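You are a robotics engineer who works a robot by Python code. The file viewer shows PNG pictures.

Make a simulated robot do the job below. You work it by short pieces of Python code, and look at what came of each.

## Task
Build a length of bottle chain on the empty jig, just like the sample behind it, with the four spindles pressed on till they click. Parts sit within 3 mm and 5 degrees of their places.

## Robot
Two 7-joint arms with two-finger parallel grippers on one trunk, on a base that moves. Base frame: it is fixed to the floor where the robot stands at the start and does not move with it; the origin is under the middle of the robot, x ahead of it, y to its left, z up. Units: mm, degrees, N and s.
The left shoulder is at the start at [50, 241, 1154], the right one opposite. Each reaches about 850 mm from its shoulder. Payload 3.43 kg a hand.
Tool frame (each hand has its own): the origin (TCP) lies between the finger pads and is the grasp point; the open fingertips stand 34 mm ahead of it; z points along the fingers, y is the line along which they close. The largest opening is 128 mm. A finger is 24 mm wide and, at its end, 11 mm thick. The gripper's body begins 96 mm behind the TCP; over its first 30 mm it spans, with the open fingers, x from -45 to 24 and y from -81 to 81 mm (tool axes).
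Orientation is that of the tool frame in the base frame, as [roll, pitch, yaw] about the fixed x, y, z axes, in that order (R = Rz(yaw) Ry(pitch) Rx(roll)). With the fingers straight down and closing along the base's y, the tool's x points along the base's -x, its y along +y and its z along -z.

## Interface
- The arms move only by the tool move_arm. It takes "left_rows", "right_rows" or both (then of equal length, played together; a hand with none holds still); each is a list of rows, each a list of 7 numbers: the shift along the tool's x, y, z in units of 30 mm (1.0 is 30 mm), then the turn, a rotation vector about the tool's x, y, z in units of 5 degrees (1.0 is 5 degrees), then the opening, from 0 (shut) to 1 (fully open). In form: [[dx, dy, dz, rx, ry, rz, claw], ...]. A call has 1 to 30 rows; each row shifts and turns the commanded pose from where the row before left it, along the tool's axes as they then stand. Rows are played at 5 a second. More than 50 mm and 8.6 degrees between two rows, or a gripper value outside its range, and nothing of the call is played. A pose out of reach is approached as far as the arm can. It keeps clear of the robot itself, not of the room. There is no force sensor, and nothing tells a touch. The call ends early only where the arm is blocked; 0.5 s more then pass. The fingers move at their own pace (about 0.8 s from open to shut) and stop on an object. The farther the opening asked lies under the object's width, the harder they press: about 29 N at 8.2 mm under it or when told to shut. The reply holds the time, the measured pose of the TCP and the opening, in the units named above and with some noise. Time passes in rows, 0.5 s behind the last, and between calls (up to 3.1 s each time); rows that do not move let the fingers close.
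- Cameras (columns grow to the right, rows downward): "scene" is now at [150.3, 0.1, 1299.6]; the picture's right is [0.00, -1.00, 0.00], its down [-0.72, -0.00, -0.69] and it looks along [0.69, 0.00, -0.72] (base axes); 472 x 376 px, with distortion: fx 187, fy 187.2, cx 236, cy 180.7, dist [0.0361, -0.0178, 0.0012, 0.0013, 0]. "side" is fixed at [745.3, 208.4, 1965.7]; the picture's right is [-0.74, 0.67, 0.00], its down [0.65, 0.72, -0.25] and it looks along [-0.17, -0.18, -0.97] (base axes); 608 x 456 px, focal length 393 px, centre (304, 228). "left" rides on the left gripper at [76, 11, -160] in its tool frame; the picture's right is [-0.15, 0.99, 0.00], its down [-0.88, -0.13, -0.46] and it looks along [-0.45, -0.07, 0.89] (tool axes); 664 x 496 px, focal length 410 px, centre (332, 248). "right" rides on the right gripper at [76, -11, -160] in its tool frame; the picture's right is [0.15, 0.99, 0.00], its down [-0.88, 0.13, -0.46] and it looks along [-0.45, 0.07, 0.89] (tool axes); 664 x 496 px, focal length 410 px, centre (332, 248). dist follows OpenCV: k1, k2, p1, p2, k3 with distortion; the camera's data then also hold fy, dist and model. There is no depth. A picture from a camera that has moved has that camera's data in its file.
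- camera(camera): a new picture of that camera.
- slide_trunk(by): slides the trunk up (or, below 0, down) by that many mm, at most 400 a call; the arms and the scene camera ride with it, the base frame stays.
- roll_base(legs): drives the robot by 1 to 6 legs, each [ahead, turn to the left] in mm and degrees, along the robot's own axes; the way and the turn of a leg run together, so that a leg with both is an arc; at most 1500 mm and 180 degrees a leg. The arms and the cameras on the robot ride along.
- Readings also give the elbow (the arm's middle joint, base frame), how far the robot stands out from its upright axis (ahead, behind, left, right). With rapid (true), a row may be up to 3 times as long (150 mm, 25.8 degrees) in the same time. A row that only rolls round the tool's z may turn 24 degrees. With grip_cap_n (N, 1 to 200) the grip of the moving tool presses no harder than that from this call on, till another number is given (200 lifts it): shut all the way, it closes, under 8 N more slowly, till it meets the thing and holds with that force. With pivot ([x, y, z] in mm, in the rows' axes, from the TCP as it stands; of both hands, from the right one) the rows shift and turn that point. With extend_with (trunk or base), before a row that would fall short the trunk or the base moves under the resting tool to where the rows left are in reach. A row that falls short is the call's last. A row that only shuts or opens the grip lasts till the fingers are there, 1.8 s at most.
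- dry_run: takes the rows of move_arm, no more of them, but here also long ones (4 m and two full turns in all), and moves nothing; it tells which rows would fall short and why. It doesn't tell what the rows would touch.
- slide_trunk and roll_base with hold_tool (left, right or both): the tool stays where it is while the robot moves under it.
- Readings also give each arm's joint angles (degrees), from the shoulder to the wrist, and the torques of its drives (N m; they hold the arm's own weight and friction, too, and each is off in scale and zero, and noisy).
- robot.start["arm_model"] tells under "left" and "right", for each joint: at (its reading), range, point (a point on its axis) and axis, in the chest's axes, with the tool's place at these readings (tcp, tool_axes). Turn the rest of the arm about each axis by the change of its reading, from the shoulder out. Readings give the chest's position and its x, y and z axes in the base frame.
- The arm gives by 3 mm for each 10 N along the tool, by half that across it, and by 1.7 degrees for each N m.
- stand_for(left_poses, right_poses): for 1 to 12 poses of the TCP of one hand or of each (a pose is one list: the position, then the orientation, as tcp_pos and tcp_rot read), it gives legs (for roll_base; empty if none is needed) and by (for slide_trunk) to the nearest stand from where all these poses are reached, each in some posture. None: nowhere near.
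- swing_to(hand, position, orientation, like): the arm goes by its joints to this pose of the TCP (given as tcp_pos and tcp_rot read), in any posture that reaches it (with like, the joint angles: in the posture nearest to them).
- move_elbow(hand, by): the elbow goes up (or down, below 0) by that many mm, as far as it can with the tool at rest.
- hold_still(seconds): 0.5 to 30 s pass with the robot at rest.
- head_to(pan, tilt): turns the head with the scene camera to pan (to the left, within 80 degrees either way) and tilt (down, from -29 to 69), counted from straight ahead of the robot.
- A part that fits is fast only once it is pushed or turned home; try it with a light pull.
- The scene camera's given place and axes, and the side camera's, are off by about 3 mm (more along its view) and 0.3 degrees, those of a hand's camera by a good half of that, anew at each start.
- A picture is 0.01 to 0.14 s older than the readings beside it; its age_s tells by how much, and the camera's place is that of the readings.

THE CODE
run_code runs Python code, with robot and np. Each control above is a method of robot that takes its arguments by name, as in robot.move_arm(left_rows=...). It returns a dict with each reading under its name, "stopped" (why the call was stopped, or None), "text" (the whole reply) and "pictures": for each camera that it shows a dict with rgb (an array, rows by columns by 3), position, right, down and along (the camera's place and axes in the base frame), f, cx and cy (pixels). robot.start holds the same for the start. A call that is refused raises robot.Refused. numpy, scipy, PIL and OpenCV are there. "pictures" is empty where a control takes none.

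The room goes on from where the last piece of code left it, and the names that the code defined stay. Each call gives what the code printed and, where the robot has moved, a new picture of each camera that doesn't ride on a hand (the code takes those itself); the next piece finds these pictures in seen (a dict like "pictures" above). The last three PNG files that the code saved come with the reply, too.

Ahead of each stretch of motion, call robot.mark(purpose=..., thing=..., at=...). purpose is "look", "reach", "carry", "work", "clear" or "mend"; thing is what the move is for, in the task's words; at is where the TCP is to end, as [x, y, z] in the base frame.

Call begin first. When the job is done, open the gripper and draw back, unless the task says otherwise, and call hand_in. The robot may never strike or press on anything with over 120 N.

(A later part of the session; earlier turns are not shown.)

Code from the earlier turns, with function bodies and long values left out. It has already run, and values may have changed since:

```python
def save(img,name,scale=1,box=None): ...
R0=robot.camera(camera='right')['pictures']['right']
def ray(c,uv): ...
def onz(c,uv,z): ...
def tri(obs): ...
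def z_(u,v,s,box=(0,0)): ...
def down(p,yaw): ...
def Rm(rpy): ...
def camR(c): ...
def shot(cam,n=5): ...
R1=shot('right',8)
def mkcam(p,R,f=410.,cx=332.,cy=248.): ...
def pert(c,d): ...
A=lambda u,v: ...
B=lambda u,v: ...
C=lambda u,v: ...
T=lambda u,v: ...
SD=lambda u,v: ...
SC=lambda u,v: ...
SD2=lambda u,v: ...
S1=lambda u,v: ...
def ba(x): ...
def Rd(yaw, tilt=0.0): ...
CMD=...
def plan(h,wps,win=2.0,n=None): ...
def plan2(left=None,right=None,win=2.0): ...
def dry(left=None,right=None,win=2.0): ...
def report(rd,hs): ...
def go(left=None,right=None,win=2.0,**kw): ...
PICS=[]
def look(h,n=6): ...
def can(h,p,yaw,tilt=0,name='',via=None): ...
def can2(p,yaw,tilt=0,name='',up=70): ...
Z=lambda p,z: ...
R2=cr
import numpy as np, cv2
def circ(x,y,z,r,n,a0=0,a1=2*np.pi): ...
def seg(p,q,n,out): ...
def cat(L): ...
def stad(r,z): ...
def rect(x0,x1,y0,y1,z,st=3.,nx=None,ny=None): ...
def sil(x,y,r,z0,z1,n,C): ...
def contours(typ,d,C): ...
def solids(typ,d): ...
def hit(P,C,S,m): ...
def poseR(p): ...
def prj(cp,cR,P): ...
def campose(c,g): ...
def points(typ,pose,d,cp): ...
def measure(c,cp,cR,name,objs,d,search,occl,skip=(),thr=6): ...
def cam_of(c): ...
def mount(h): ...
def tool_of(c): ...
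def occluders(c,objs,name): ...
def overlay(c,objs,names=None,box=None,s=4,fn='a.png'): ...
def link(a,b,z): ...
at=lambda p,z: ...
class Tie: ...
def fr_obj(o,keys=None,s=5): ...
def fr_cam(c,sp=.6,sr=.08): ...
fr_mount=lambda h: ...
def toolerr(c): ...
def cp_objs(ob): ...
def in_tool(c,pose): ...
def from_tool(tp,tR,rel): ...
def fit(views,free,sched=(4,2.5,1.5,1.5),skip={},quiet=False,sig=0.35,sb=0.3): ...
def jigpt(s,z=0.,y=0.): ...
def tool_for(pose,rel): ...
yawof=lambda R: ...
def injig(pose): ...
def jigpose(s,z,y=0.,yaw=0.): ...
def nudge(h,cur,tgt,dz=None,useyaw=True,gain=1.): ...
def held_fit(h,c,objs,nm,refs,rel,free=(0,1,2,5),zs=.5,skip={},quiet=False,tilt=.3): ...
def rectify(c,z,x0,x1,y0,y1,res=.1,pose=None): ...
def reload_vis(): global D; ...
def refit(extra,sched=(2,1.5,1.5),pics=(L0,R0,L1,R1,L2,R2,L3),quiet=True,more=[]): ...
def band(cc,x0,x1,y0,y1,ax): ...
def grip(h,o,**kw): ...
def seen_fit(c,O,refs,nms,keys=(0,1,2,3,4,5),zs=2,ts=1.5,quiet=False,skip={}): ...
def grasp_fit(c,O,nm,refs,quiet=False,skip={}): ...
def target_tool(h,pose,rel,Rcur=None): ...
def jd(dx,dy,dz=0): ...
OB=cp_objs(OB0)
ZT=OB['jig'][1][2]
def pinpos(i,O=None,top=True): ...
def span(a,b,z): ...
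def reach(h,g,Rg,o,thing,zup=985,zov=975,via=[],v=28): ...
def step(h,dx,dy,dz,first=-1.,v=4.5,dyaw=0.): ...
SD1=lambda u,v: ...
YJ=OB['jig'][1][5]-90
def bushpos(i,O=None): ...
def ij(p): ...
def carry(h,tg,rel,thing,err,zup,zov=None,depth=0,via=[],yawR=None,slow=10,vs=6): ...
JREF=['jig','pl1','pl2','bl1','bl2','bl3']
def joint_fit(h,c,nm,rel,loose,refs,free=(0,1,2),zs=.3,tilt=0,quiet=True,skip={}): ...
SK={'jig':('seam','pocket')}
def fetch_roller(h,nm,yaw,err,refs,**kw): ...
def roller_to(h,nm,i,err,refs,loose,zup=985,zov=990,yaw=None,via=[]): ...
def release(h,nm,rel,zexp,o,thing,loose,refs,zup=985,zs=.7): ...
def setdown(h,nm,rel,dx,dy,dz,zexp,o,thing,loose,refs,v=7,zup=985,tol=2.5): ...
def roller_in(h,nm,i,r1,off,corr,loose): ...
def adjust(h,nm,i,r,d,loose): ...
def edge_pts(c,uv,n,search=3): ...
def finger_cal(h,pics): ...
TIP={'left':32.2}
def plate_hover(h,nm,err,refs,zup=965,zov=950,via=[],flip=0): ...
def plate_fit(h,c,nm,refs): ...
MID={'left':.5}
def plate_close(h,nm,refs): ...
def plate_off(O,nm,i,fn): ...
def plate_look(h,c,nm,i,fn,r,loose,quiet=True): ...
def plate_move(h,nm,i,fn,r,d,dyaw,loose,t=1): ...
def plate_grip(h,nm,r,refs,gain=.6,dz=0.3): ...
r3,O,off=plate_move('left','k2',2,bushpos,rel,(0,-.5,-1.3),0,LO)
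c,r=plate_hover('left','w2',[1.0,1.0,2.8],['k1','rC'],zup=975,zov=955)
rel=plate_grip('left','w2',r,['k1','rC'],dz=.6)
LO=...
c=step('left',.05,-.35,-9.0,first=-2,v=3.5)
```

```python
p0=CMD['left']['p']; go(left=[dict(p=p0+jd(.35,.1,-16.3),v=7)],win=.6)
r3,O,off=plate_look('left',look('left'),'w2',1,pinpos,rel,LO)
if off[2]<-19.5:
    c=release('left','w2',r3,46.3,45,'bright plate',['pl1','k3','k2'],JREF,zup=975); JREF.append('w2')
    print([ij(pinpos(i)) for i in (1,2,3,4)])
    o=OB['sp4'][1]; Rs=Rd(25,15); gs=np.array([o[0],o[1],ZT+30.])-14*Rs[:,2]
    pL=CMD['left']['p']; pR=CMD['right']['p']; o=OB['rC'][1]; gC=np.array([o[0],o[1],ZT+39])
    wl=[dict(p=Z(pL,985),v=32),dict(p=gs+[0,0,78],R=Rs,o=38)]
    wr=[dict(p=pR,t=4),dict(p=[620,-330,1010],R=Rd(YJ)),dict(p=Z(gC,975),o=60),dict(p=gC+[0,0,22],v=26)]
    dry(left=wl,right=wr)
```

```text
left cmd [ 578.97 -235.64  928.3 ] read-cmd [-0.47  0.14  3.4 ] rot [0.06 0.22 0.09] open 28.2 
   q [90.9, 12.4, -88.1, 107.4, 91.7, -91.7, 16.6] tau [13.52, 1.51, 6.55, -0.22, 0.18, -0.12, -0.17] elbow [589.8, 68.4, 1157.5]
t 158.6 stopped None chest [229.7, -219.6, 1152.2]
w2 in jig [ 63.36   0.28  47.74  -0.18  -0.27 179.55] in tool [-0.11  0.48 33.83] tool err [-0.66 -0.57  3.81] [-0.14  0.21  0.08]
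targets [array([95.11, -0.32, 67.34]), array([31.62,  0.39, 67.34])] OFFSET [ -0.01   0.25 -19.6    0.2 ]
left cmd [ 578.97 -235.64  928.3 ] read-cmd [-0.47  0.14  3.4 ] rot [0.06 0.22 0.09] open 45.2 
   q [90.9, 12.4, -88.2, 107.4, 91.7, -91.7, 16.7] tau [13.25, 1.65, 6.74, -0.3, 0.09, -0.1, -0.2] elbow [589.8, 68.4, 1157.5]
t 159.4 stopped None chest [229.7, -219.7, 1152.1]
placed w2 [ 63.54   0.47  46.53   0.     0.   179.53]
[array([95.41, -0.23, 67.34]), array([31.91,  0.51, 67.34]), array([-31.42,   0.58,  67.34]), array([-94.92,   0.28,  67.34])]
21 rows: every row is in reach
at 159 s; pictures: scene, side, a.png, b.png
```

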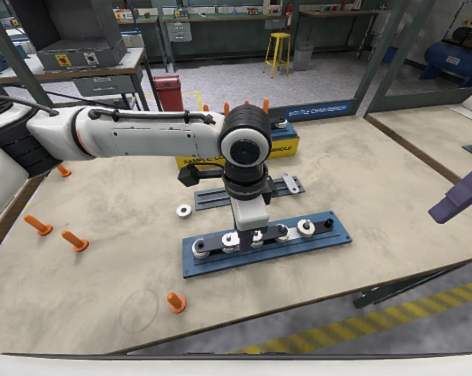

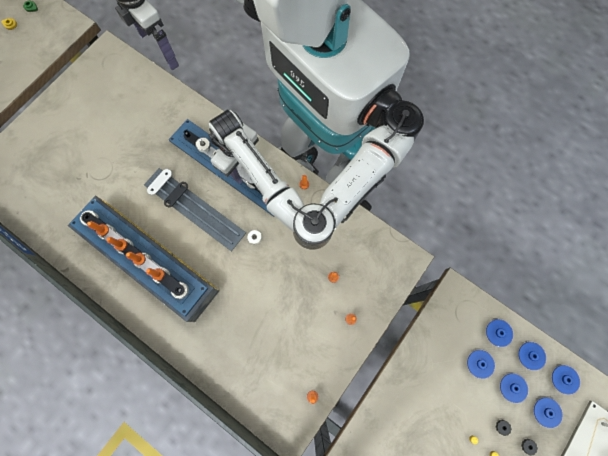

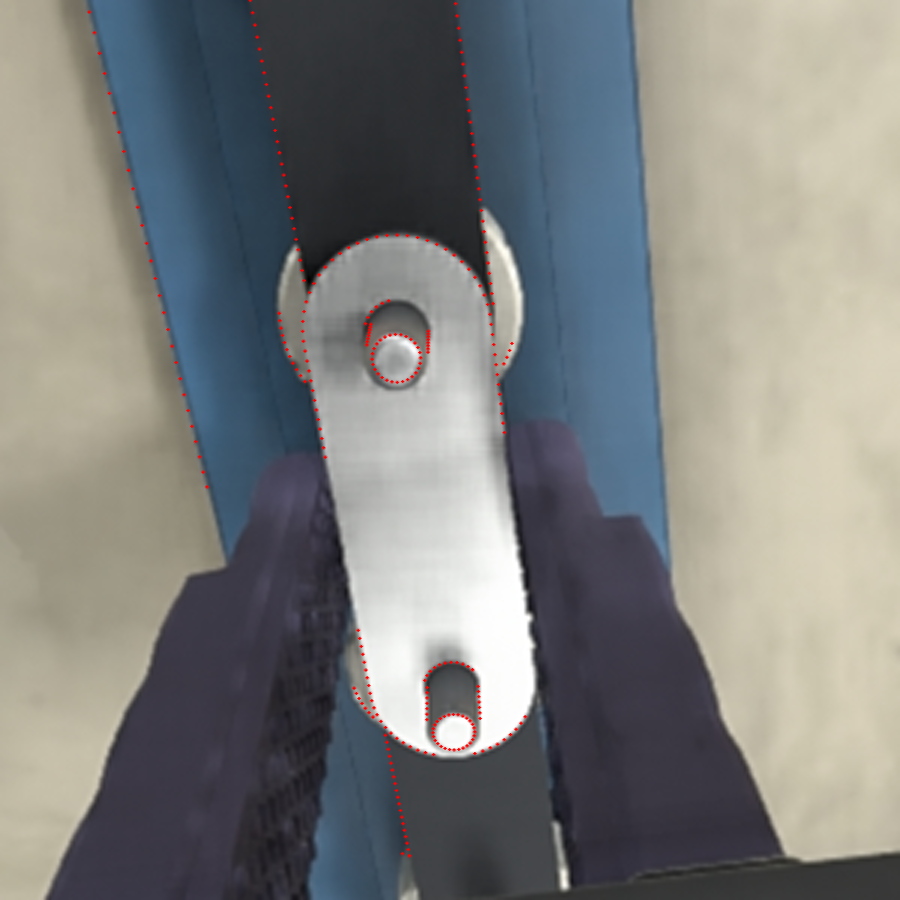

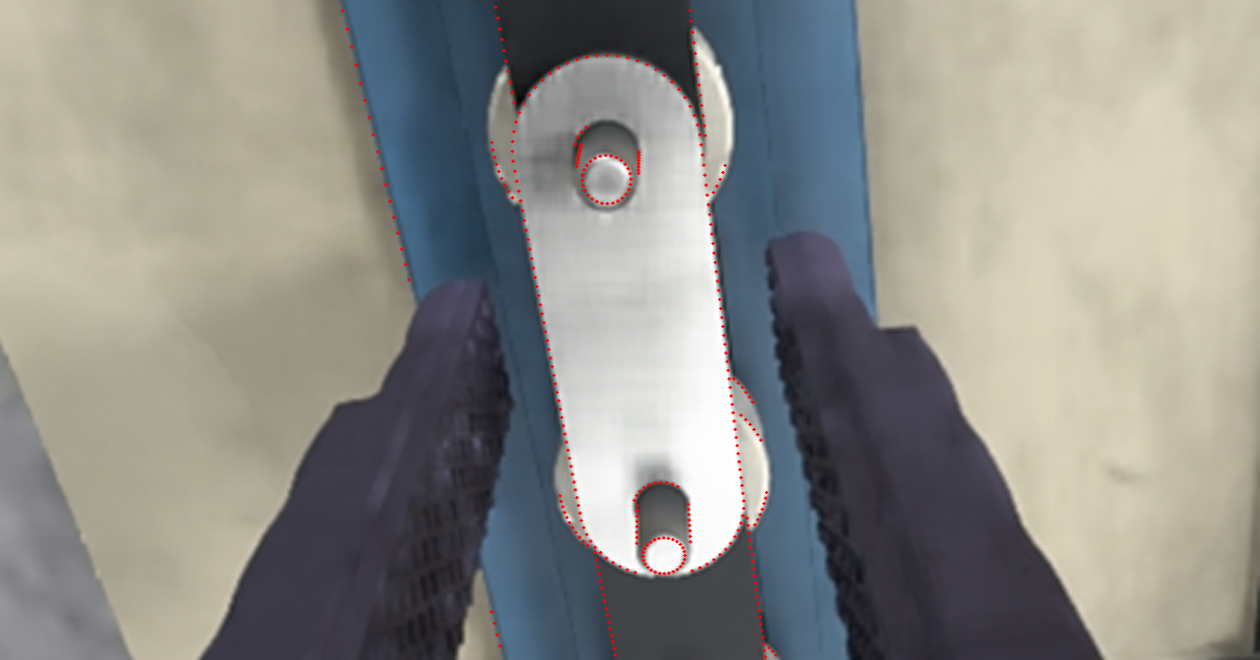

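```python
gC=np.array([OB['rC'][1][0]+.6,OB['rC'][1][1]+1.5,ZT+40])
wr=[dict(p=pR,t=4),dict(p=[620,-330,1010],R=Rd(YJ),o=80),dict(p=Z(gC,965),o=62),dict(p=gC,v=24)]
P=plan2(wl,wr); print(np.linalg.norm(P['left'][1]['path']-P['right'][1]['path'],axis=1).min())
t=dry(left=wl,right=wr)
if 'every row' in t['text']:
    robot.mark(purpose='reach',thing='roller (right hand); spindle (left hand)',at=[float(v) for v in gC])
    go(left=wl,right=wr)
    cl=look('left'); c=look('right')
    O=cp_objs(OB); fit([(c,O,['rC']+JREF)],fr_cam(c,1.5,.1),sched=(8,5,3,2,1.5),skip=SK); print(toolerr(c),'in tool',in_tool(c,O['rC'][1])[0],c['d'])
    save(c['rgb'],'a.png',2); save(cl['rgb'],'b.png',2)
```

```text
344.7091957699435
22 rows: every row is in reach
left cmd [839.72 347.47 972.25] read-cmd [0.58 4.73 0.55] rot [-0.08  0.18  0.  ] open 38.2 
   q [91.9, 50.1, -80.7, 37.9, 78.9, -83.0, 13.2] tau [14.95, 1.58, 4.24, 0.91, -0.03, 0.29, -0.19] elbow [497.5, 243.3, 1163.2]
right cmd [678.82 -76.28 890.73] read-cmd [-0.42  0.78 -0.03] rot [-0.06 -0.22 -0.04] open 61.8 
   q [89.8, -17.2, -95.7, 55.9, -87.2, 85.2, -118.7] tau [14.9, -0.26, 5.74, -0.62, 0.03, -0.06, 0.01] elbow [568.7, -352.6, 1150.2]
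t 164.5 stopped None chest [229.6, -218.1, 1152.9]
91 rC 116 rms 0.35 topf:48/+0.10 bot:18/-0.21 hole:50/-0.05
(array([-0.44,  1.16, -0.1 ]), array([-0.04, -0.23, -0.12])) in tool [ 0.82 -2.52 40.08] [-0.82 -0.75  0.45  0.01 -0.01 -0.  ]
at 165 s; pictures: scene, side, a.png, b.png
```

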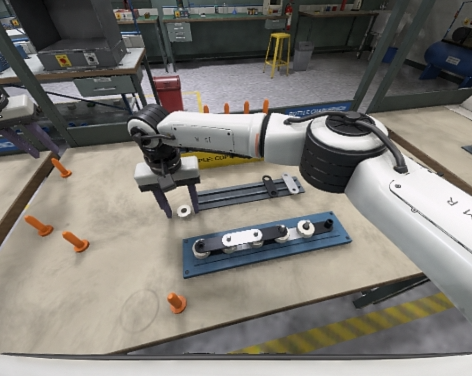

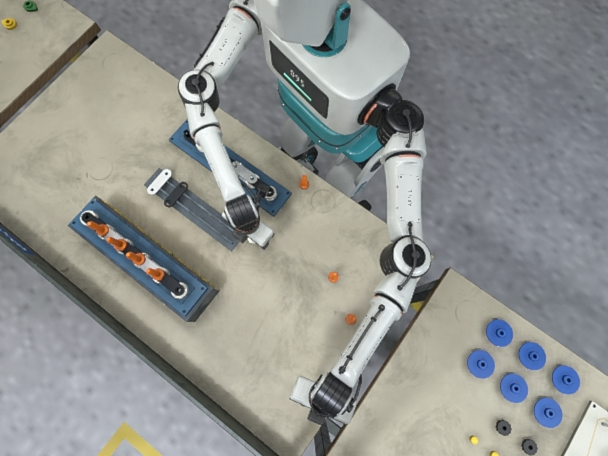

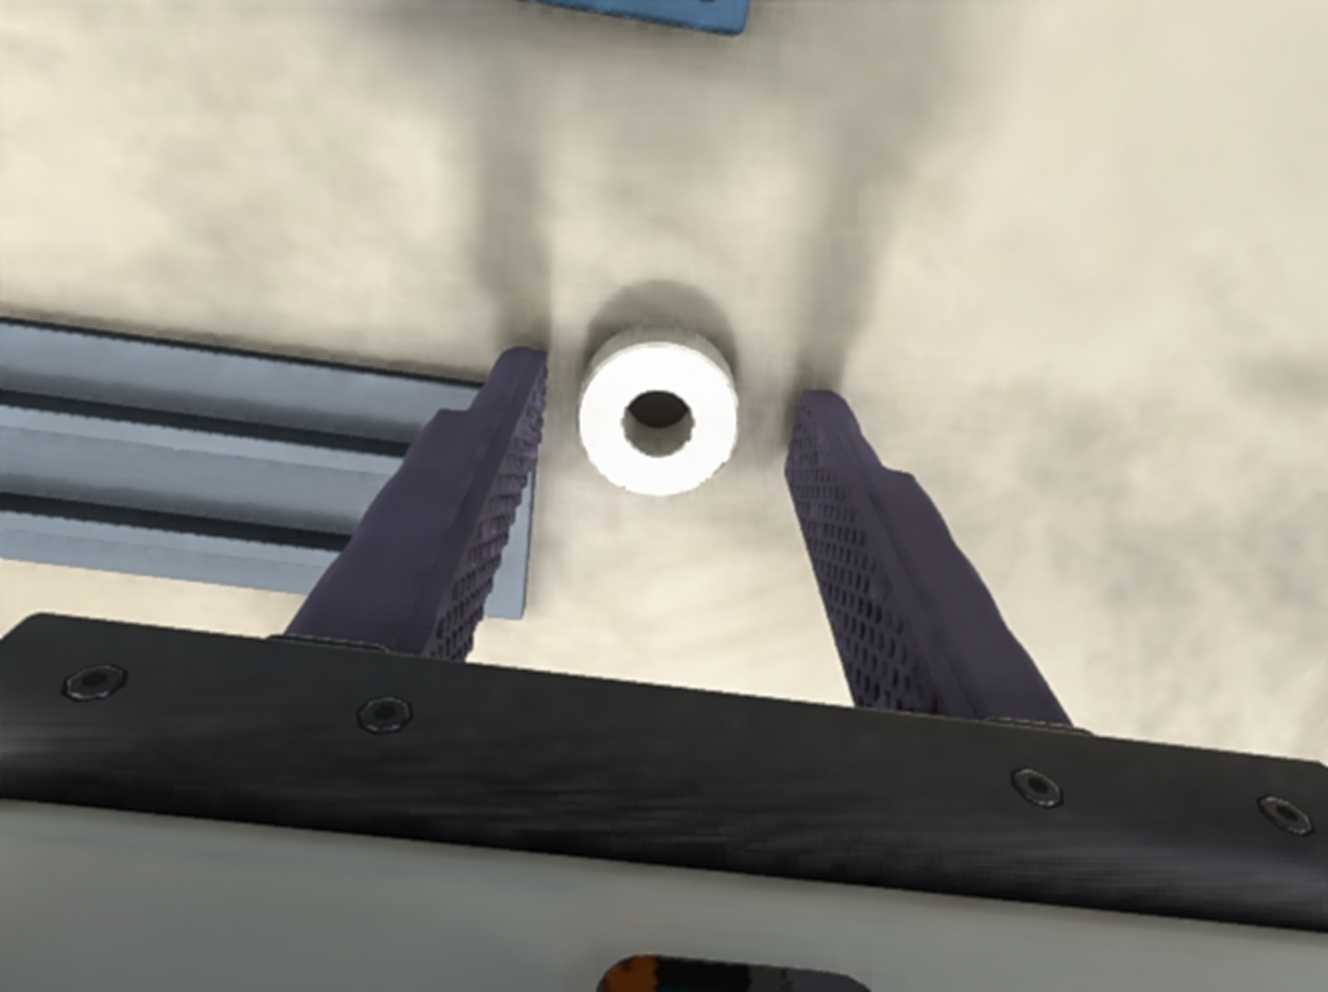

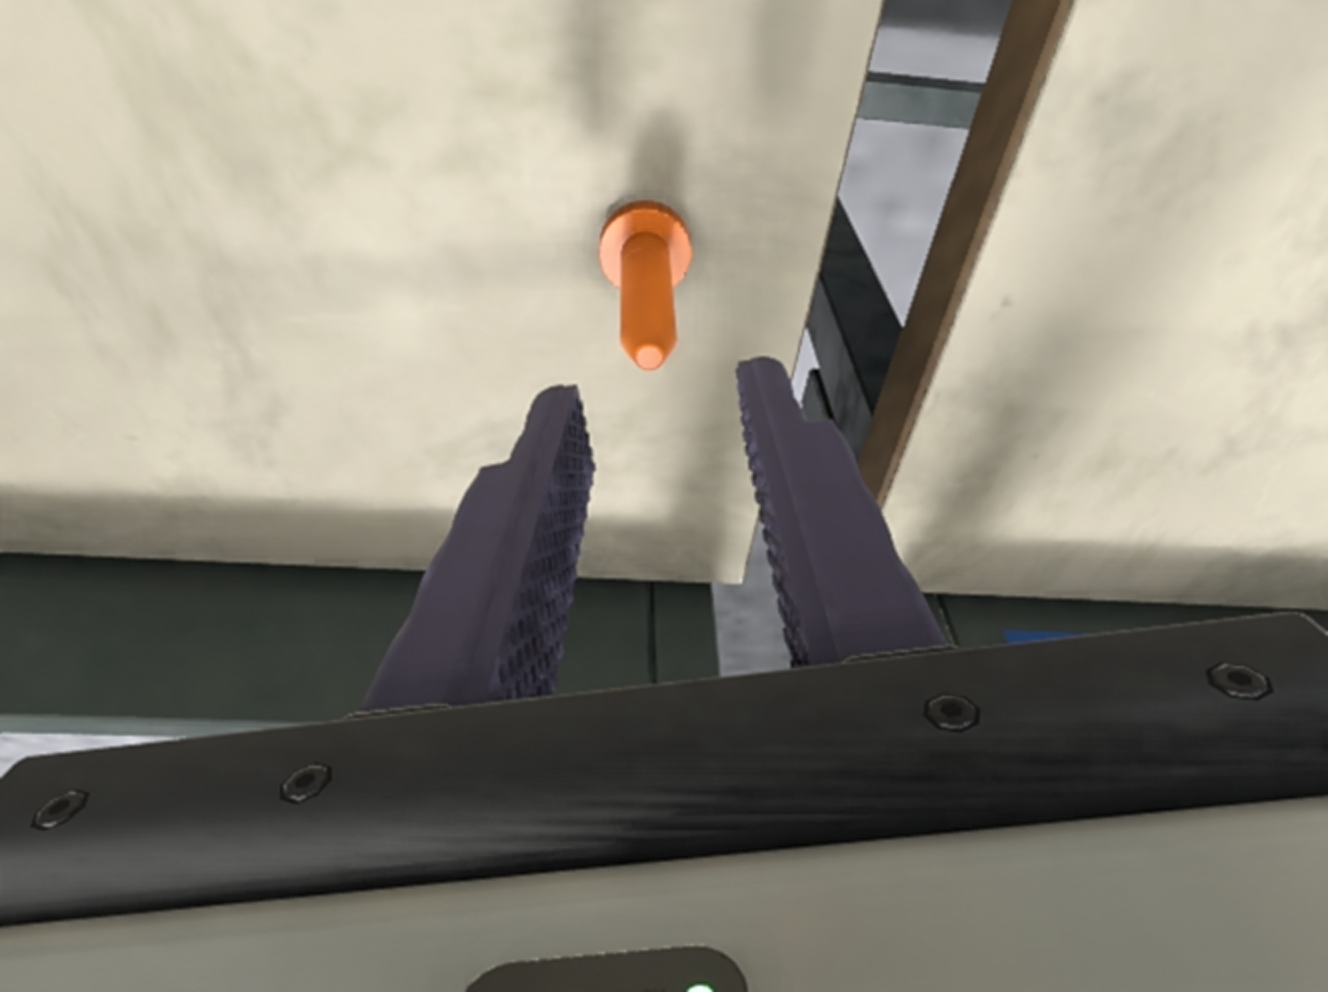

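```python
CL4=cl
r1,O,off=roller_to('right','rC',5,[0,-.5,0],[],['bl2','pl2','rD','rE'],zup=965,zov=980)
```

```text
right cmd [678.82 -76.28 890.73] read-cmd [-0.42  0.88 -0.03] rot [-0.06 -0.22 -0.04] open 38.2 
   q [89.8, -17.2, -95.7, 55.8, -87.2, 85.2, -118.7] tau [14.4, 0.22, 5.51, -0.42, 0.06, -0.05, -0.04] elbow [568.7, -352.6, 1150.2]
t 165.5 stopped None chest [229.7, -218.2, 1152.9]
in tool [ 0.75  0.63 40.39] [-179.97   -0.25 -168.98] tool err [-0.13  1.54  0.21] [-0.04 -0.24 -0.12] pose [678.   -74.3  850.55  -0.01   0.02   0.  ]
to [ 622.4  -454.31  941.17] 11.138720439505484
right cmd [ 622.4  -454.31  941.17] read-cmd [0.5  0.21 1.13] rot [-0.08 -0.12 -0.04] open 38.2 
   q [94.7, 56.1, -91.3, 118.7, -86.6, 91.0, -129.1] tau [10.69, 0.16, 6.17, -0.22, -0.04, -0.11, 0.0] elbow [463.9, -709.4, 1170.5]
t 169.3 stopped None chest [229.4, -218.2, 1156.1]
rC in jig [-157.98    0.79   49.97    0.     -0.03 -101.08] in tool [ 0.95  0.65 40.09] tool err [-0.57  0.26 -0.55] [ 0.02 -0.24 -0.05]
bush [-158.78    0.57   46.23] pin [-158.75   -0.     34.05] OFFSET [0.8  0.22 3.74]
at 169 s; pictures: scene, side, a.png
```

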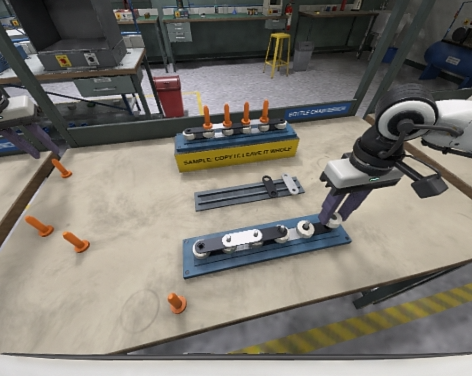

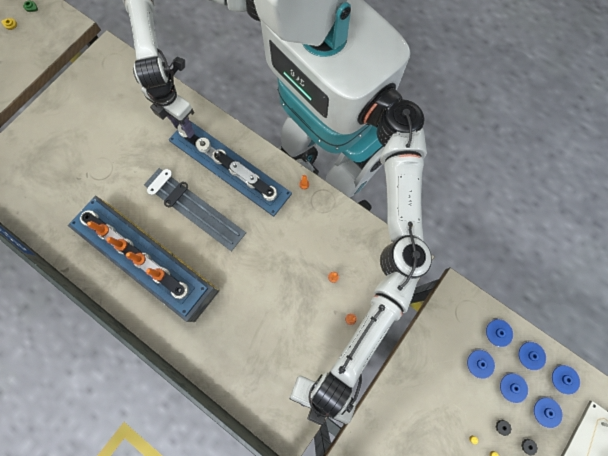

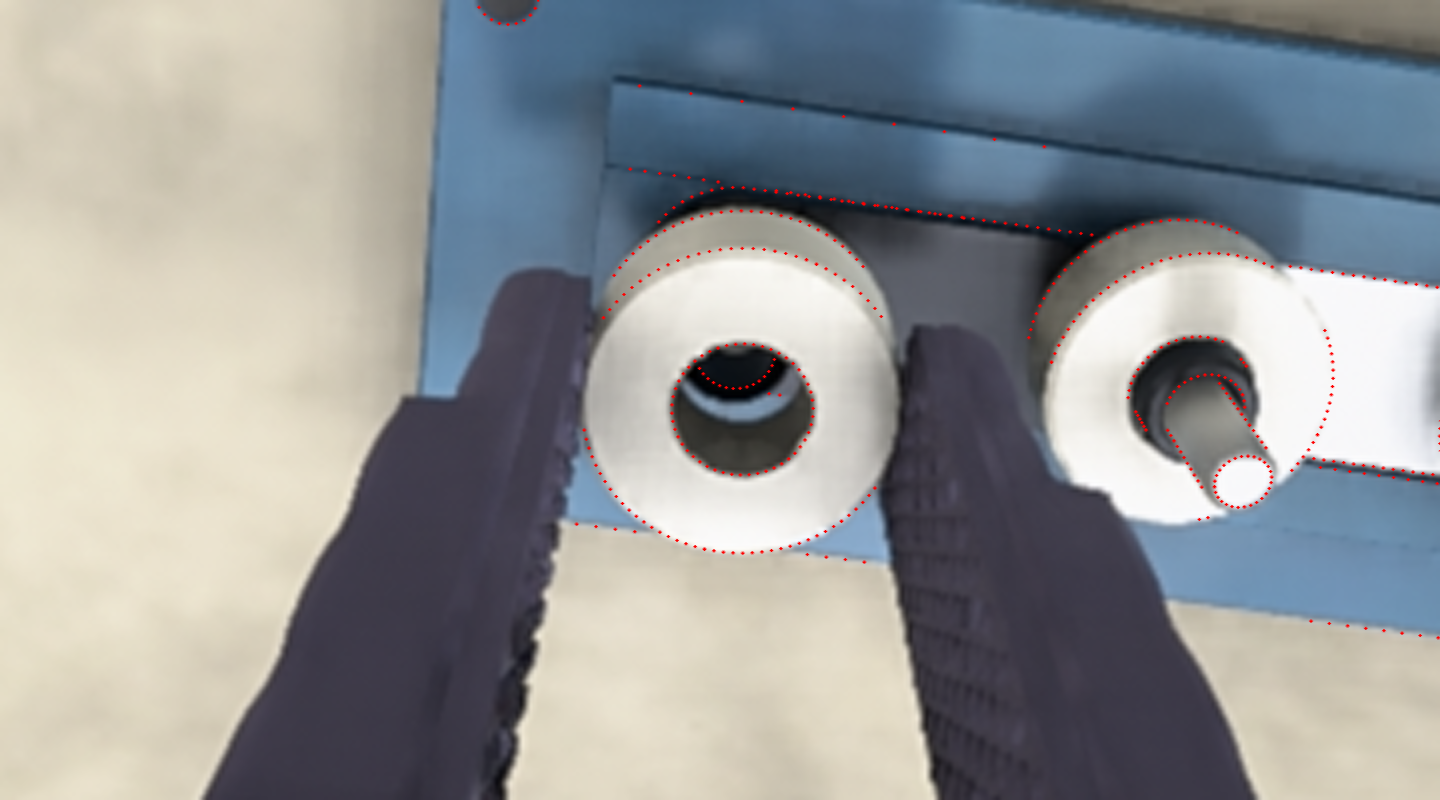

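```python
c=PICS[-1]
OB['bl2'][1][:]=jigpose(-126.9,18.6,-.1,180+1.0)
r1,O=joint_fit('right',c,'rC',r1,['bl2','pl2','rD','rE'],JREF,skip={**SK,'jig':('seam','pocket')},quiet=False)
off=ij(O['rC'][1])-ij(bushpos(5,O)); print([ij(bushpos(i,O)) for i in (4,5)],ij(pinpos(4,O)),ij(O['rD'][1]),off)
overlay(c,O,JREF+['rC'],box=(250,130,500,280))
```

```text
93 jig 83 rms 0.42 base:50/+0.49 raise:9/+0.02 screw:24/+0.13
93 pl2 137 rms 0.32 plate:35/+0.07 topa:28/+0.01 sila:24/-0.10 topb:28/-0.29 silb:22/-0.36
93 bl1 40 rms 0.42 plateb:20/-0.43 topa:19/-0.32 sila:1/+0.13
93 bl2 54 rms 0.45 plate:1/+0.30 plateb:41/-0.36 topa:9/+0.15 sila:3/-0.87
93 rD 55 rms 0.29 topf:7/-0.34 bot:30/-0.17 hole:18/+0.00
93 rE 54 rms 0.46 topf:16/-0.76 bot:38/-0.05
93 rF 25 rms 0.24 topf:9/-0.18 bot:16/+0.02
93 k2 78 rms 0.80 plate:42/-0.80 plateb:29/+0.77 holeb:7/+0.18
93 w2 15 rms 0.31 plate:15/-0.29
93 rC 120 rms 0.43 topf:40/+0.14 bot:30/-0.56 hole:50/-0.22
rC in jig [-158.06    0.85   50.12   -0.     -0.03 -101.08] in tool [ 1.05  0.62 39.84] tool err [-0.51  0.2  -0.65] [ 0.05 -0.23 -0.04]
[array([-95.2 ,   1.14,  46.05]), array([-158.69,    0.28,   46.05])] [-95.98   0.67  67.34] [-95.78   1.17  23.38] [0.63 0.56 4.07]
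at 169 s; pictures: a.png
```

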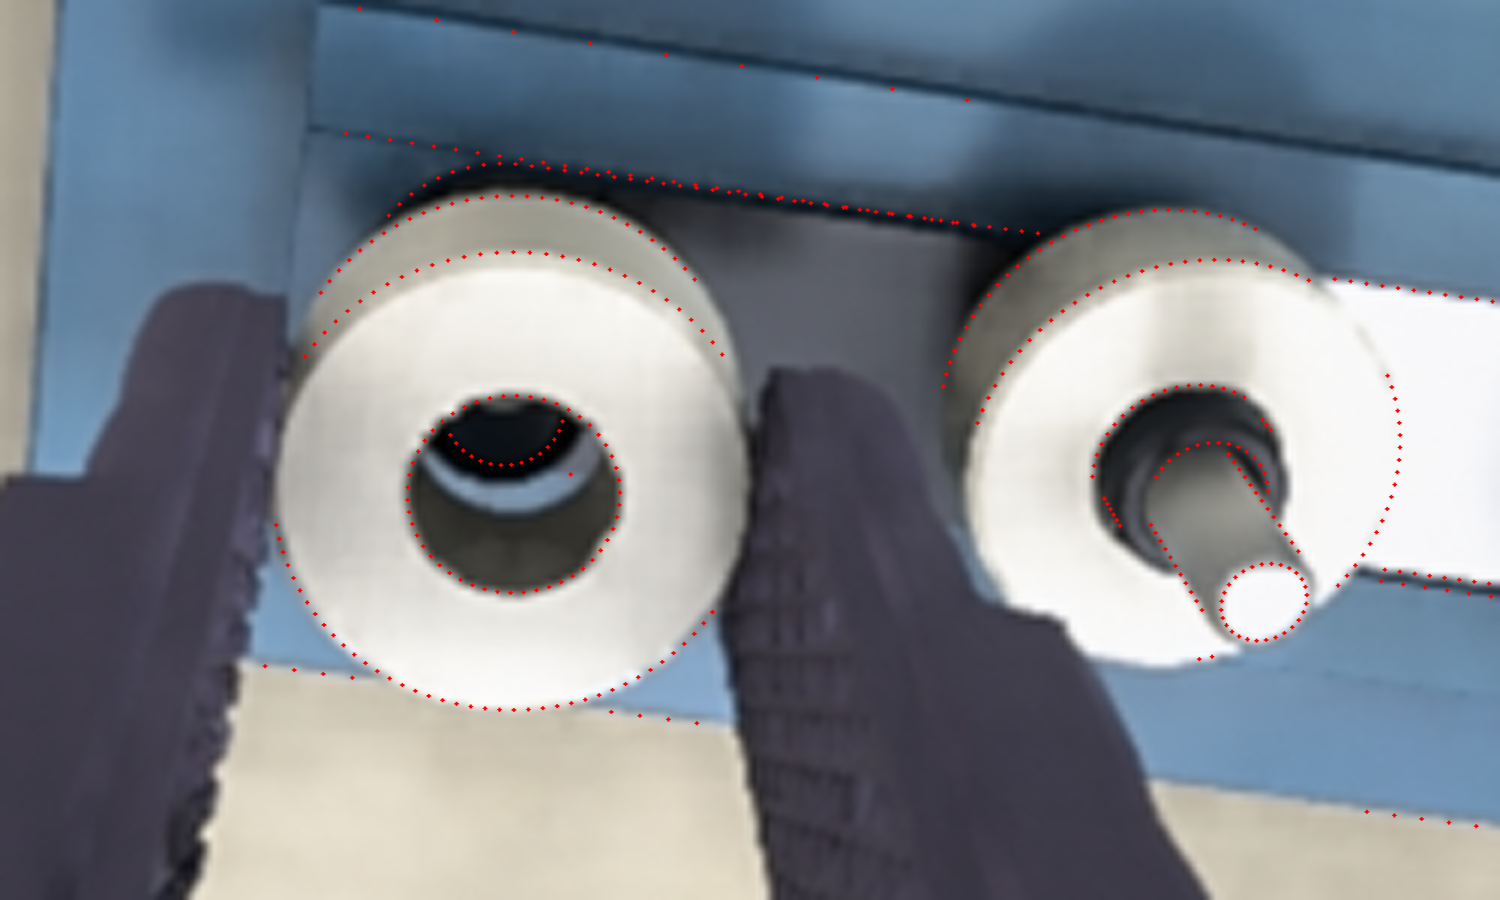

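```python
for k in ['bl2','pl2','rD','rE']: OB[k][1][:]=O[k][1]
c,r2=roller_in('right','rC',5,r1,off,(-.6,-.2),['bl2','pl2','rD'])
```

```text
right cmd [ 622.71 -454.86  932.6 ] read-cmd [0.29 1.56 1.1 ] rot [-0.04 -0.31 -0.04] open 38.2 
   q [93.7, 56.4, -91.7, 119.0, -87.9, 90.0, -129.1] tau [10.55, 0.3, 5.79, 0.25, 0.44, 0.17, -0.02] elbow [459.1, -712.0, 1168.2]
t 170.4 stopped None chest [229.5, -218.1, 1156.1]
rC in jig [-158.77    0.85   41.49   -0.01   -0.28 -101.11] in tool [ 1.09  0.6  39.65] tool err [-0.83  0.07 -0.91] [ 0.06 -0.49 -0.08]
OFFSET [ 0.05  0.24 -4.56]
right cmd [ 622.84 -454.87  915.71] read-cmd [-1.34  1.07 -0.71] rot [-0.04 -0.31 -0.14] open 38.2 
   q [91.6, 56.3, -92.8, 119.1, -90.2, 88.2, -128.9] tau [9.57, 0.27, 5.35, 0.69, 0.61, 0.34, -0.01] elbow [465.0, -710.0, 1159.2]
t 171.6 stopped None chest [229.6, -218.1, 1156.1]
rC in jig [-158.57    1.09   24.6    -0.06   -0.28 -101.12] in tool [ 1.3   0.49 39.45] tool err [-1.05  0.4  -1.1 ] [ 0.03 -0.51 -0.09]
right cmd [ 622.84 -454.87  915.71] read-cmd [-1.94  1.67 -2.21] rot [-0.04  0.2  -0.14] open 51.4 
   q [91.6, 56.0, -92.8, 118.6, -89.8, 88.4, -129.0] tau [10.76, -0.36, 6.5, -0.44, 0.07, -0.07, -0.01] elbow [465.0, -705.8, 1159.5]
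t 172.8 stopped None chest [229.4, -218.1, 1156.1]
placed rC [-158.65    0.92   23.58    0.      0.   -101.12]
at 173 s; pictures: scene, side, b.png
```

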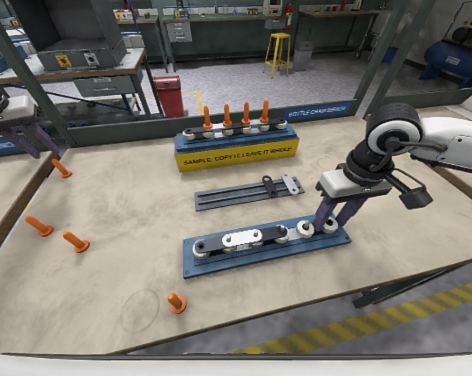

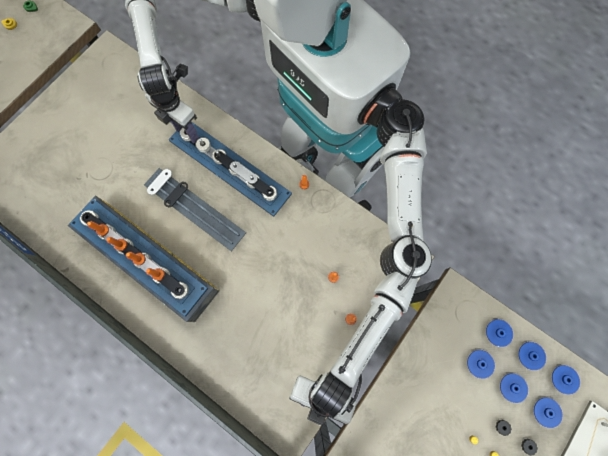

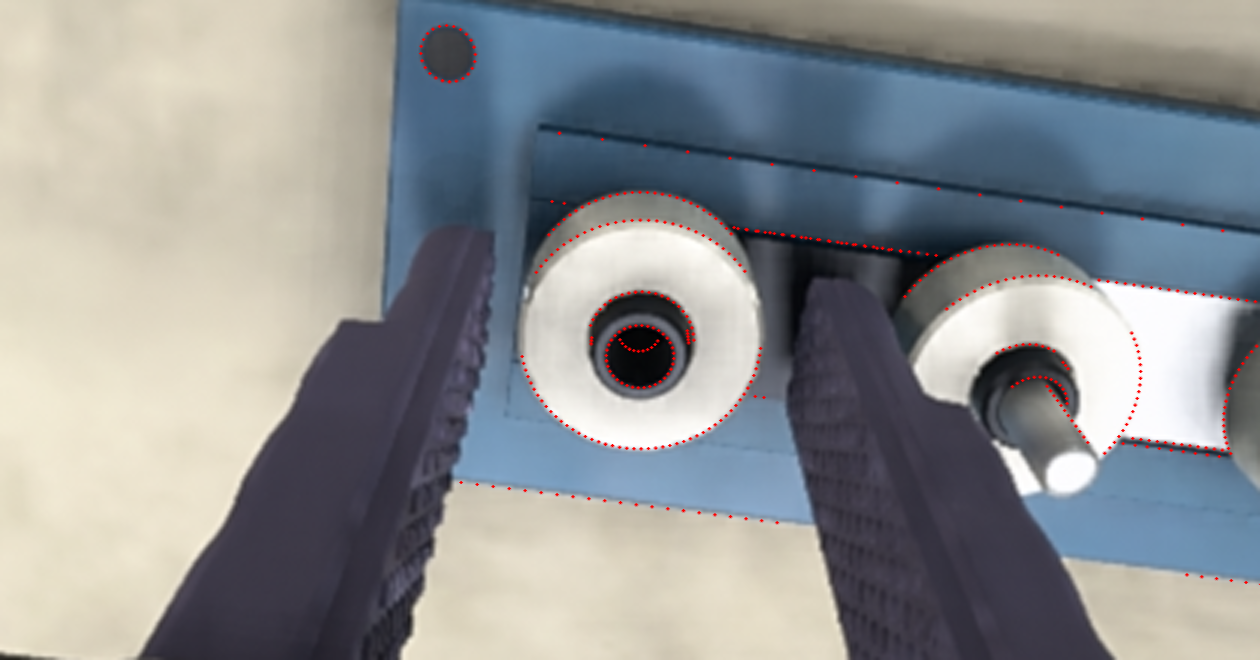

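```python
OB['rC'][1][2]=ZT+23.2
x=finger_cal('right',[R0,R1,R2,PICS[91]])
TIP['right']=float(np.clip(x[0]+2.1,33,35.5)); MID['right']=.6; print(TIP)
c,r=plate_hover('right','k1',[-.4,.6,-.6],['w1'],zup=975,zov=955)
```

```text
right tip z, pad offset, mid y [32.03  0.49  0.51] [(128, 1, 0.16), (128, -1, 0.04), (128, 1, 0.08), (128.1, -1, -0.07), (128.1, 1, -0.18), (61.8, -1, 0.1)]
{'left': 34.3, 'right': 34.134475443821344}
right cmd [ 765.95 -331.19  904.73] read-cmd [ 0.15  0.19 -1.13] rot [-0.18 -0.14  0.06] open 45.2 
   q [90.6, 21.6, -93.5, 75.7, -88.7, 86.9, -137.6] tau [16.09, 0.35, 6.62, 0.14, -0.02, -0.11, 0.0] elbow [570.9, -560.9, 1152.7]
t 175.4 stopped None chest [228.5, -219.2, 1153.4]
97 k1 188 rms 0.30 plate:95/-0.12 plateb:19/+0.13 holea:34/+0.05 holeb:40/+0.19
97 w1 117 rms 0.29 plate:87/-0.30 holea:30/+0.21
tool err [-0.29 -0.32 -0.83] [-0.01 -0.1  -0.08] in tool [-0.06  1.02 37.4 ] [-179.98   -0.1   179.89] d [-0.51  0.58  0.44 -0.03 -0.   -0.01]
at 175 s; pictures: scene, side, a.png
```

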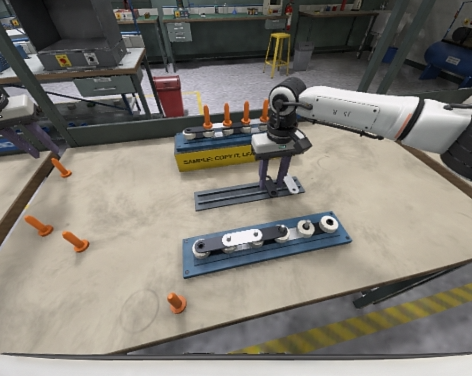

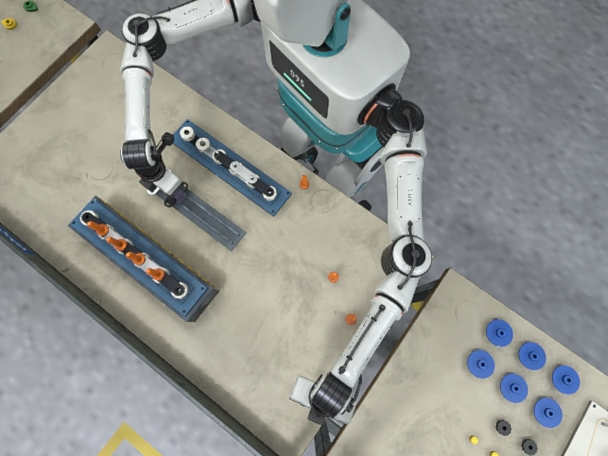

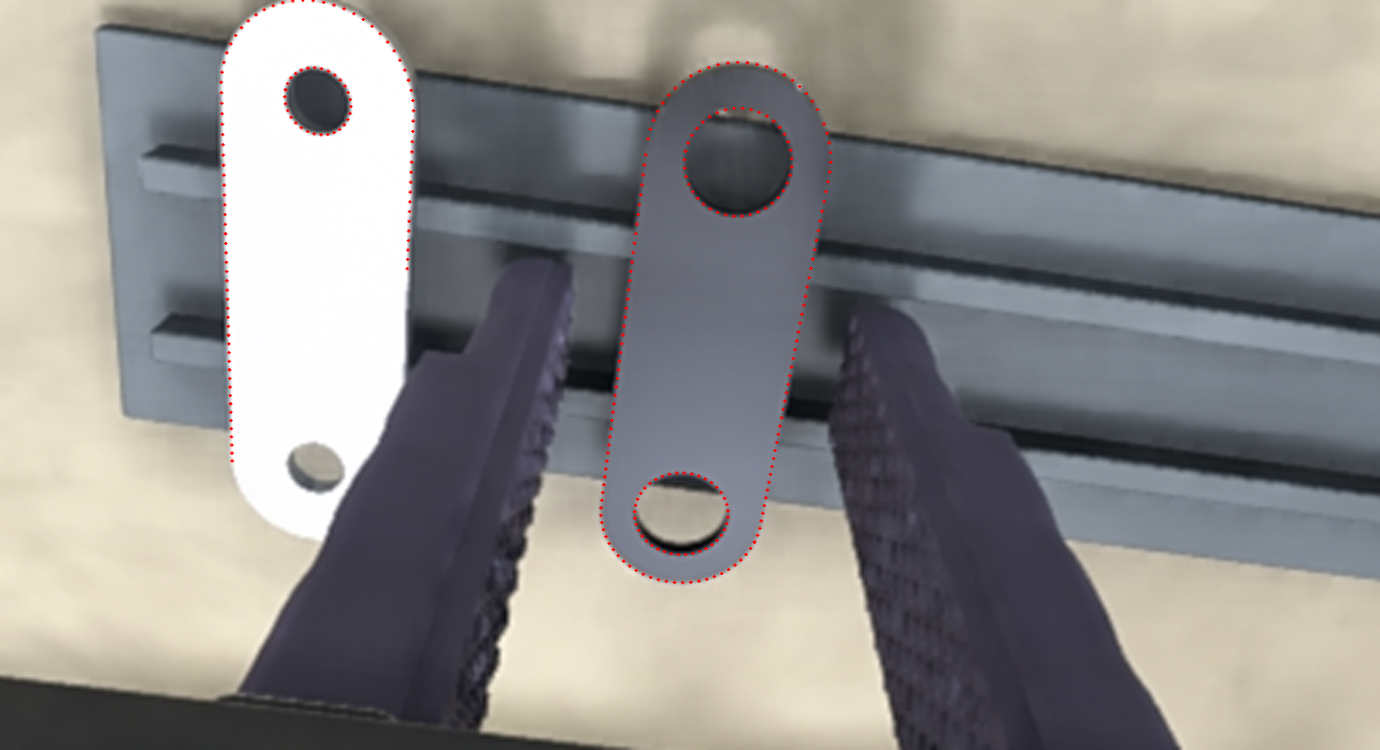

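```python
rel=plate_grip('right','k1',r,['w1'],dz=.4)
LO=['bl2','pl2','rD','rC','rE','k2']
if rel:
    tg=span(bushpos(4),bushpos(5),46.1+4); tg[5]-=180; print(injig(tg))
    c=carry('right',tg,rel,'dark plate',[0,.3,-.6],955,972,10,slow=24,vs=8)
    if c: r1,O,off=plate_look('right',c,'k1',4,bushpos,rel,LO,quiet=False)
```

```text
right cmd [ 765.92 -330.94  901.06] read-cmd [-0.22  0.24 -0.16] rot [-0.08 -0.12  0.06] open 45.2 
   q [90.3, 21.5, -93.7, 75.6, -89.0, 86.5, -137.5] tau [16.05, -0.12, 6.34, -0.27, -0.02, -0.12, -0.02] elbow [569.0, -559.2, 1155.4]
t 176.1 stopped None chest [228.4, -219.3, 1153.4]
98 k1 189 rms 0.31 plate:94/-0.13 plateb:19/+0.03 holea:36/+0.04 holeb:40/+0.16
98 w1 120 rms 0.30 plate:90/-0.29 holea:30/+0.16
tool err [-0.33  0.35 -0.53] [-0.03 -0.13 -0.08] in tool [ 0.09  0.13 34.04] [-179.95   -0.12  179.86] d [ 0.09  0.17  0.67 -0.02  0.    0.  ]
right cmd [ 765.92 -330.94  901.06] read-cmd [-0.22  0.24 -0.36] rot [-0.08 -0.12  0.06] open 28.2 
   q [90.2, 21.5, -93.7, 75.7, -89.0, 86.5, -137.5] tau [16.3, 0.57, 6.47, -0.31, 0.04, -0.03, -0.02] elbow [569.0, -559.2, 1155.4]
t 176.8 stopped None chest [228.5, -219.3, 1153.4]
in tool [ 0.03  0.53 33.46] [-179.88   -0.13  179.86] pose [ 765.47 -330.02  866.5     0.09    0.02   11.11]
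[-126.99    0.86   50.1     0.      0.   -179.52]
to [ 614.37 -423.62  934.71] -78.52439376061307
right cmd [ 614.37 -423.62  934.71] read-cmd [0.13 0.92 1.19] rot [ 0.12 -0.08  0.12] open 28.1 
   q [97.7, 51.5, -95.2, 119.9, -85.5, 88.2, -34.1] tau [11.2, 0.22, 6.57, -0.09, 0.03, -0.09, -0.08] elbow [483.6, -692.5, 1178.7]
t 180.9 stopped None chest [229.2, -218.5, 1153.8]
100 jig 51 rms 0.23 base:47/+0.17 jtop-1:4/-0.49
100 pl2 98 rms 0.47 plate:42/+0.11 topa:28/-0.29 sila:28/-0.46
100 bl2 13 rms 0.12 topa:5/+0.12 topb:8/+0.01
100 rD 12 rms 0.21 topf:12/-0.15
100 k2 31 rms 0.19 plate:11/-0.01 plateb:14/+0.07 holeb:6/-0.02
100 k1 153 rms 0.35 plate:59/+0.07 plateb:23/+0.16 holea:31/-0.02 holeb:40/+0.28
k1 in jig [-126.7     1.3    50.1     0.3    -0.02 -179.39] in tool [-0.1   0.56 33.72] tool err [-0.6   0.57 -0.34] [ 0.09 -0.1   0.21]
targets [array([-95.32,   1.04,  46.05]), array([-158.82,    0.56,   46.05])] OFFSET [0.37 0.5  4.05 0.19]
at 181 s; pictures: scene, side, a.png
```

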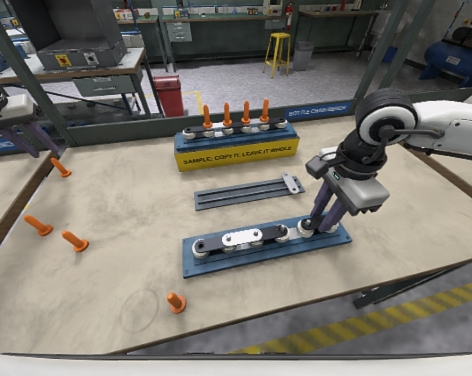

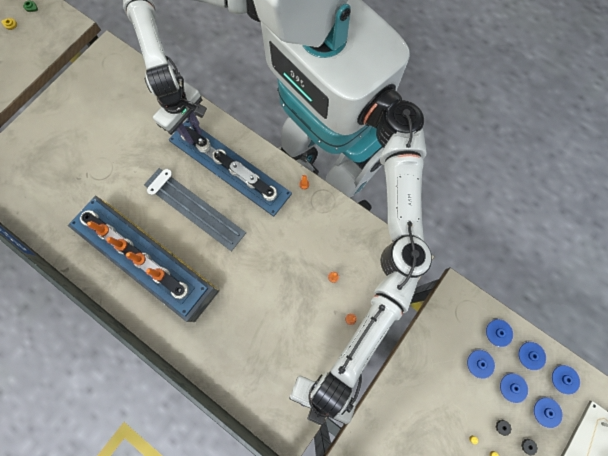

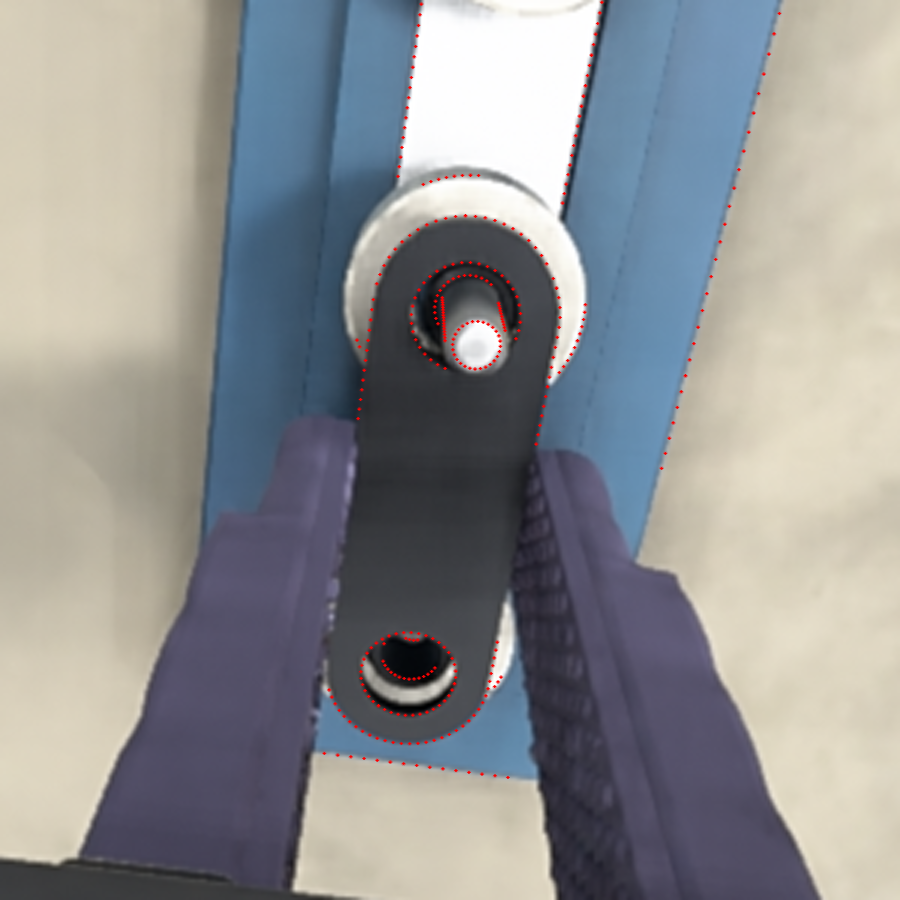

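```python
c=step('right',-.3,-.5,-8.6,first=-1.5,v=3.6,dyaw=-.15)
r2,O,off=plate_look('right',c,'k1',4,bushpos,rel,LO)
```

```text
right cmd [ 614.92 -423.82  926.11] read-cmd [ 0.28  1.12 -0.41] rot [ 0.02 -0.1   0.27] open 28.2 
   q [96.6, 51.4, -95.7, 119.9, -86.8, 87.4, -34.0] tau [10.93, -0.96, 5.91, -0.03, 0.36, -0.1, -0.1] elbow [479.9, -692.1, 1172.3]
t 181.8 stopped None chest [229.1, -218.6, 1153.8]
k1 in jig [-127.4     0.77   41.15    0.06    0.15 -179.46] in tool [-0.15  0.59 33.73] tool err [-0.54  0.26 -0.69] [ 0.02 -0.1   0.26]
targets [array([-95.19,   1.05,  46.05]), array([-158.69,    0.52,   46.05])] OFFSET [-0.46 -0.01 -4.9   0.06]
at 182 s; pictures: scene, side, a.png
```

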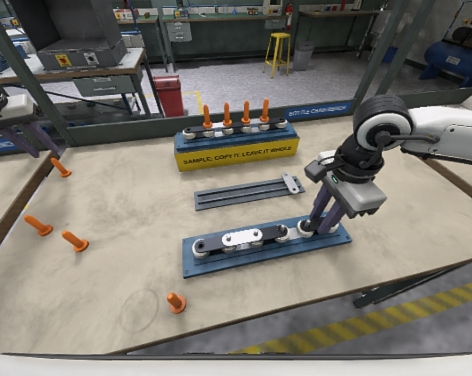

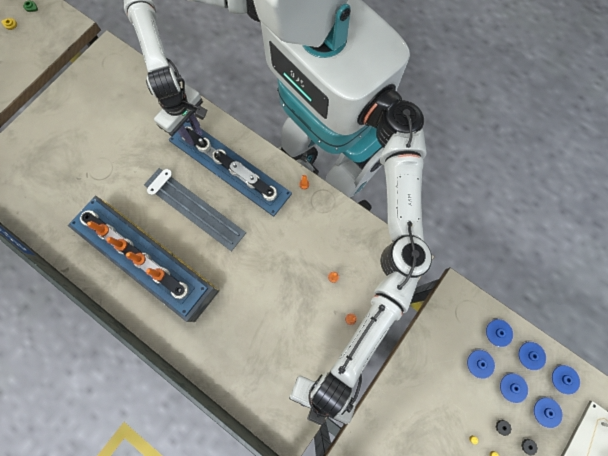

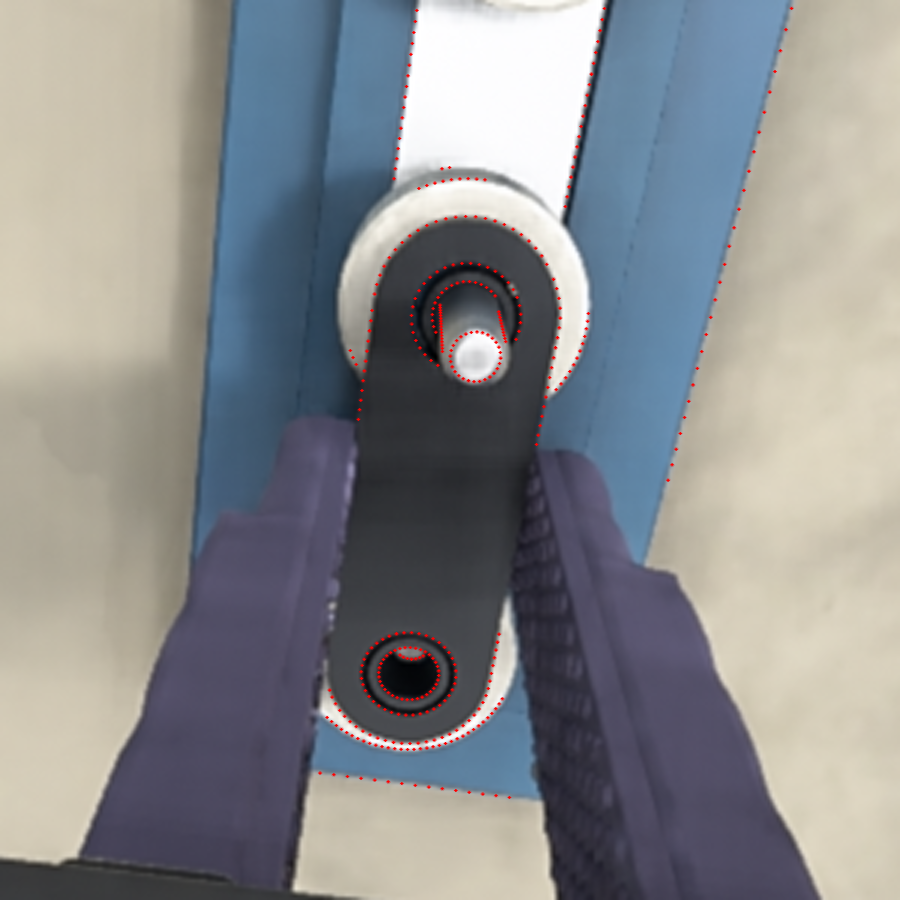

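```python
c=release('right','k1',r2,40.3,45,'dark plate',['pl2','bl2','rD','rC'],JREF,zup=972); JREF.append('k1')
c,r=plate_hover('right','w1',[-.3,0,-.6],[],zup=975,zov=955)
```

```text
right cmd [ 614.92 -423.82  926.11] read-cmd [-0.22  1.02 -0.91] rot [-0.    0.   -0.13] open 45.4 
   q [96.5, 51.4, -95.8, 119.9, -86.9, 87.3, -33.7] tau [11.28, -0.71, 6.45, 0.02, -0.02, -0.1, 0.01] elbow [482.7, -693.2, 1174.6]
t 182.5 stopped None chest [229.0, -218.5, 1153.7]
placed k1 [-127.44    0.91   40.5     0.      0.   -179.76]
right cmd [ 778.46 -394.38  904.73] read-cmd [-1.46 -0.32 -0.33] rot [0.2  0.04 0.19] open 45.4 
   q [89.4, 29.2, -92.0, 76.0, -89.8, 87.5, -145.0] tau [16.67, 0.04, 6.74, 0.17, 0.02, -0.11, 0.03] elbow [553.0, -598.9, 1155.6]
t 186.4 stopped None chest [228.5, -219.8, 1156.8]
103 w1 200 rms 0.38 plate:140/-0.40 holea:30/+0.24 holeb:30/+0.24
tool err [-1.35 -0.78  0.21] [ 0.21 -0.06  0.03] in tool [-1.14  0.53 38.45] [179.81  -0.1  179.99] d [-0.77 -0.48  0.34  0.01 -0.01 -0.  ]
at 186 s; pictures: scene, side, b.png, a.png
```

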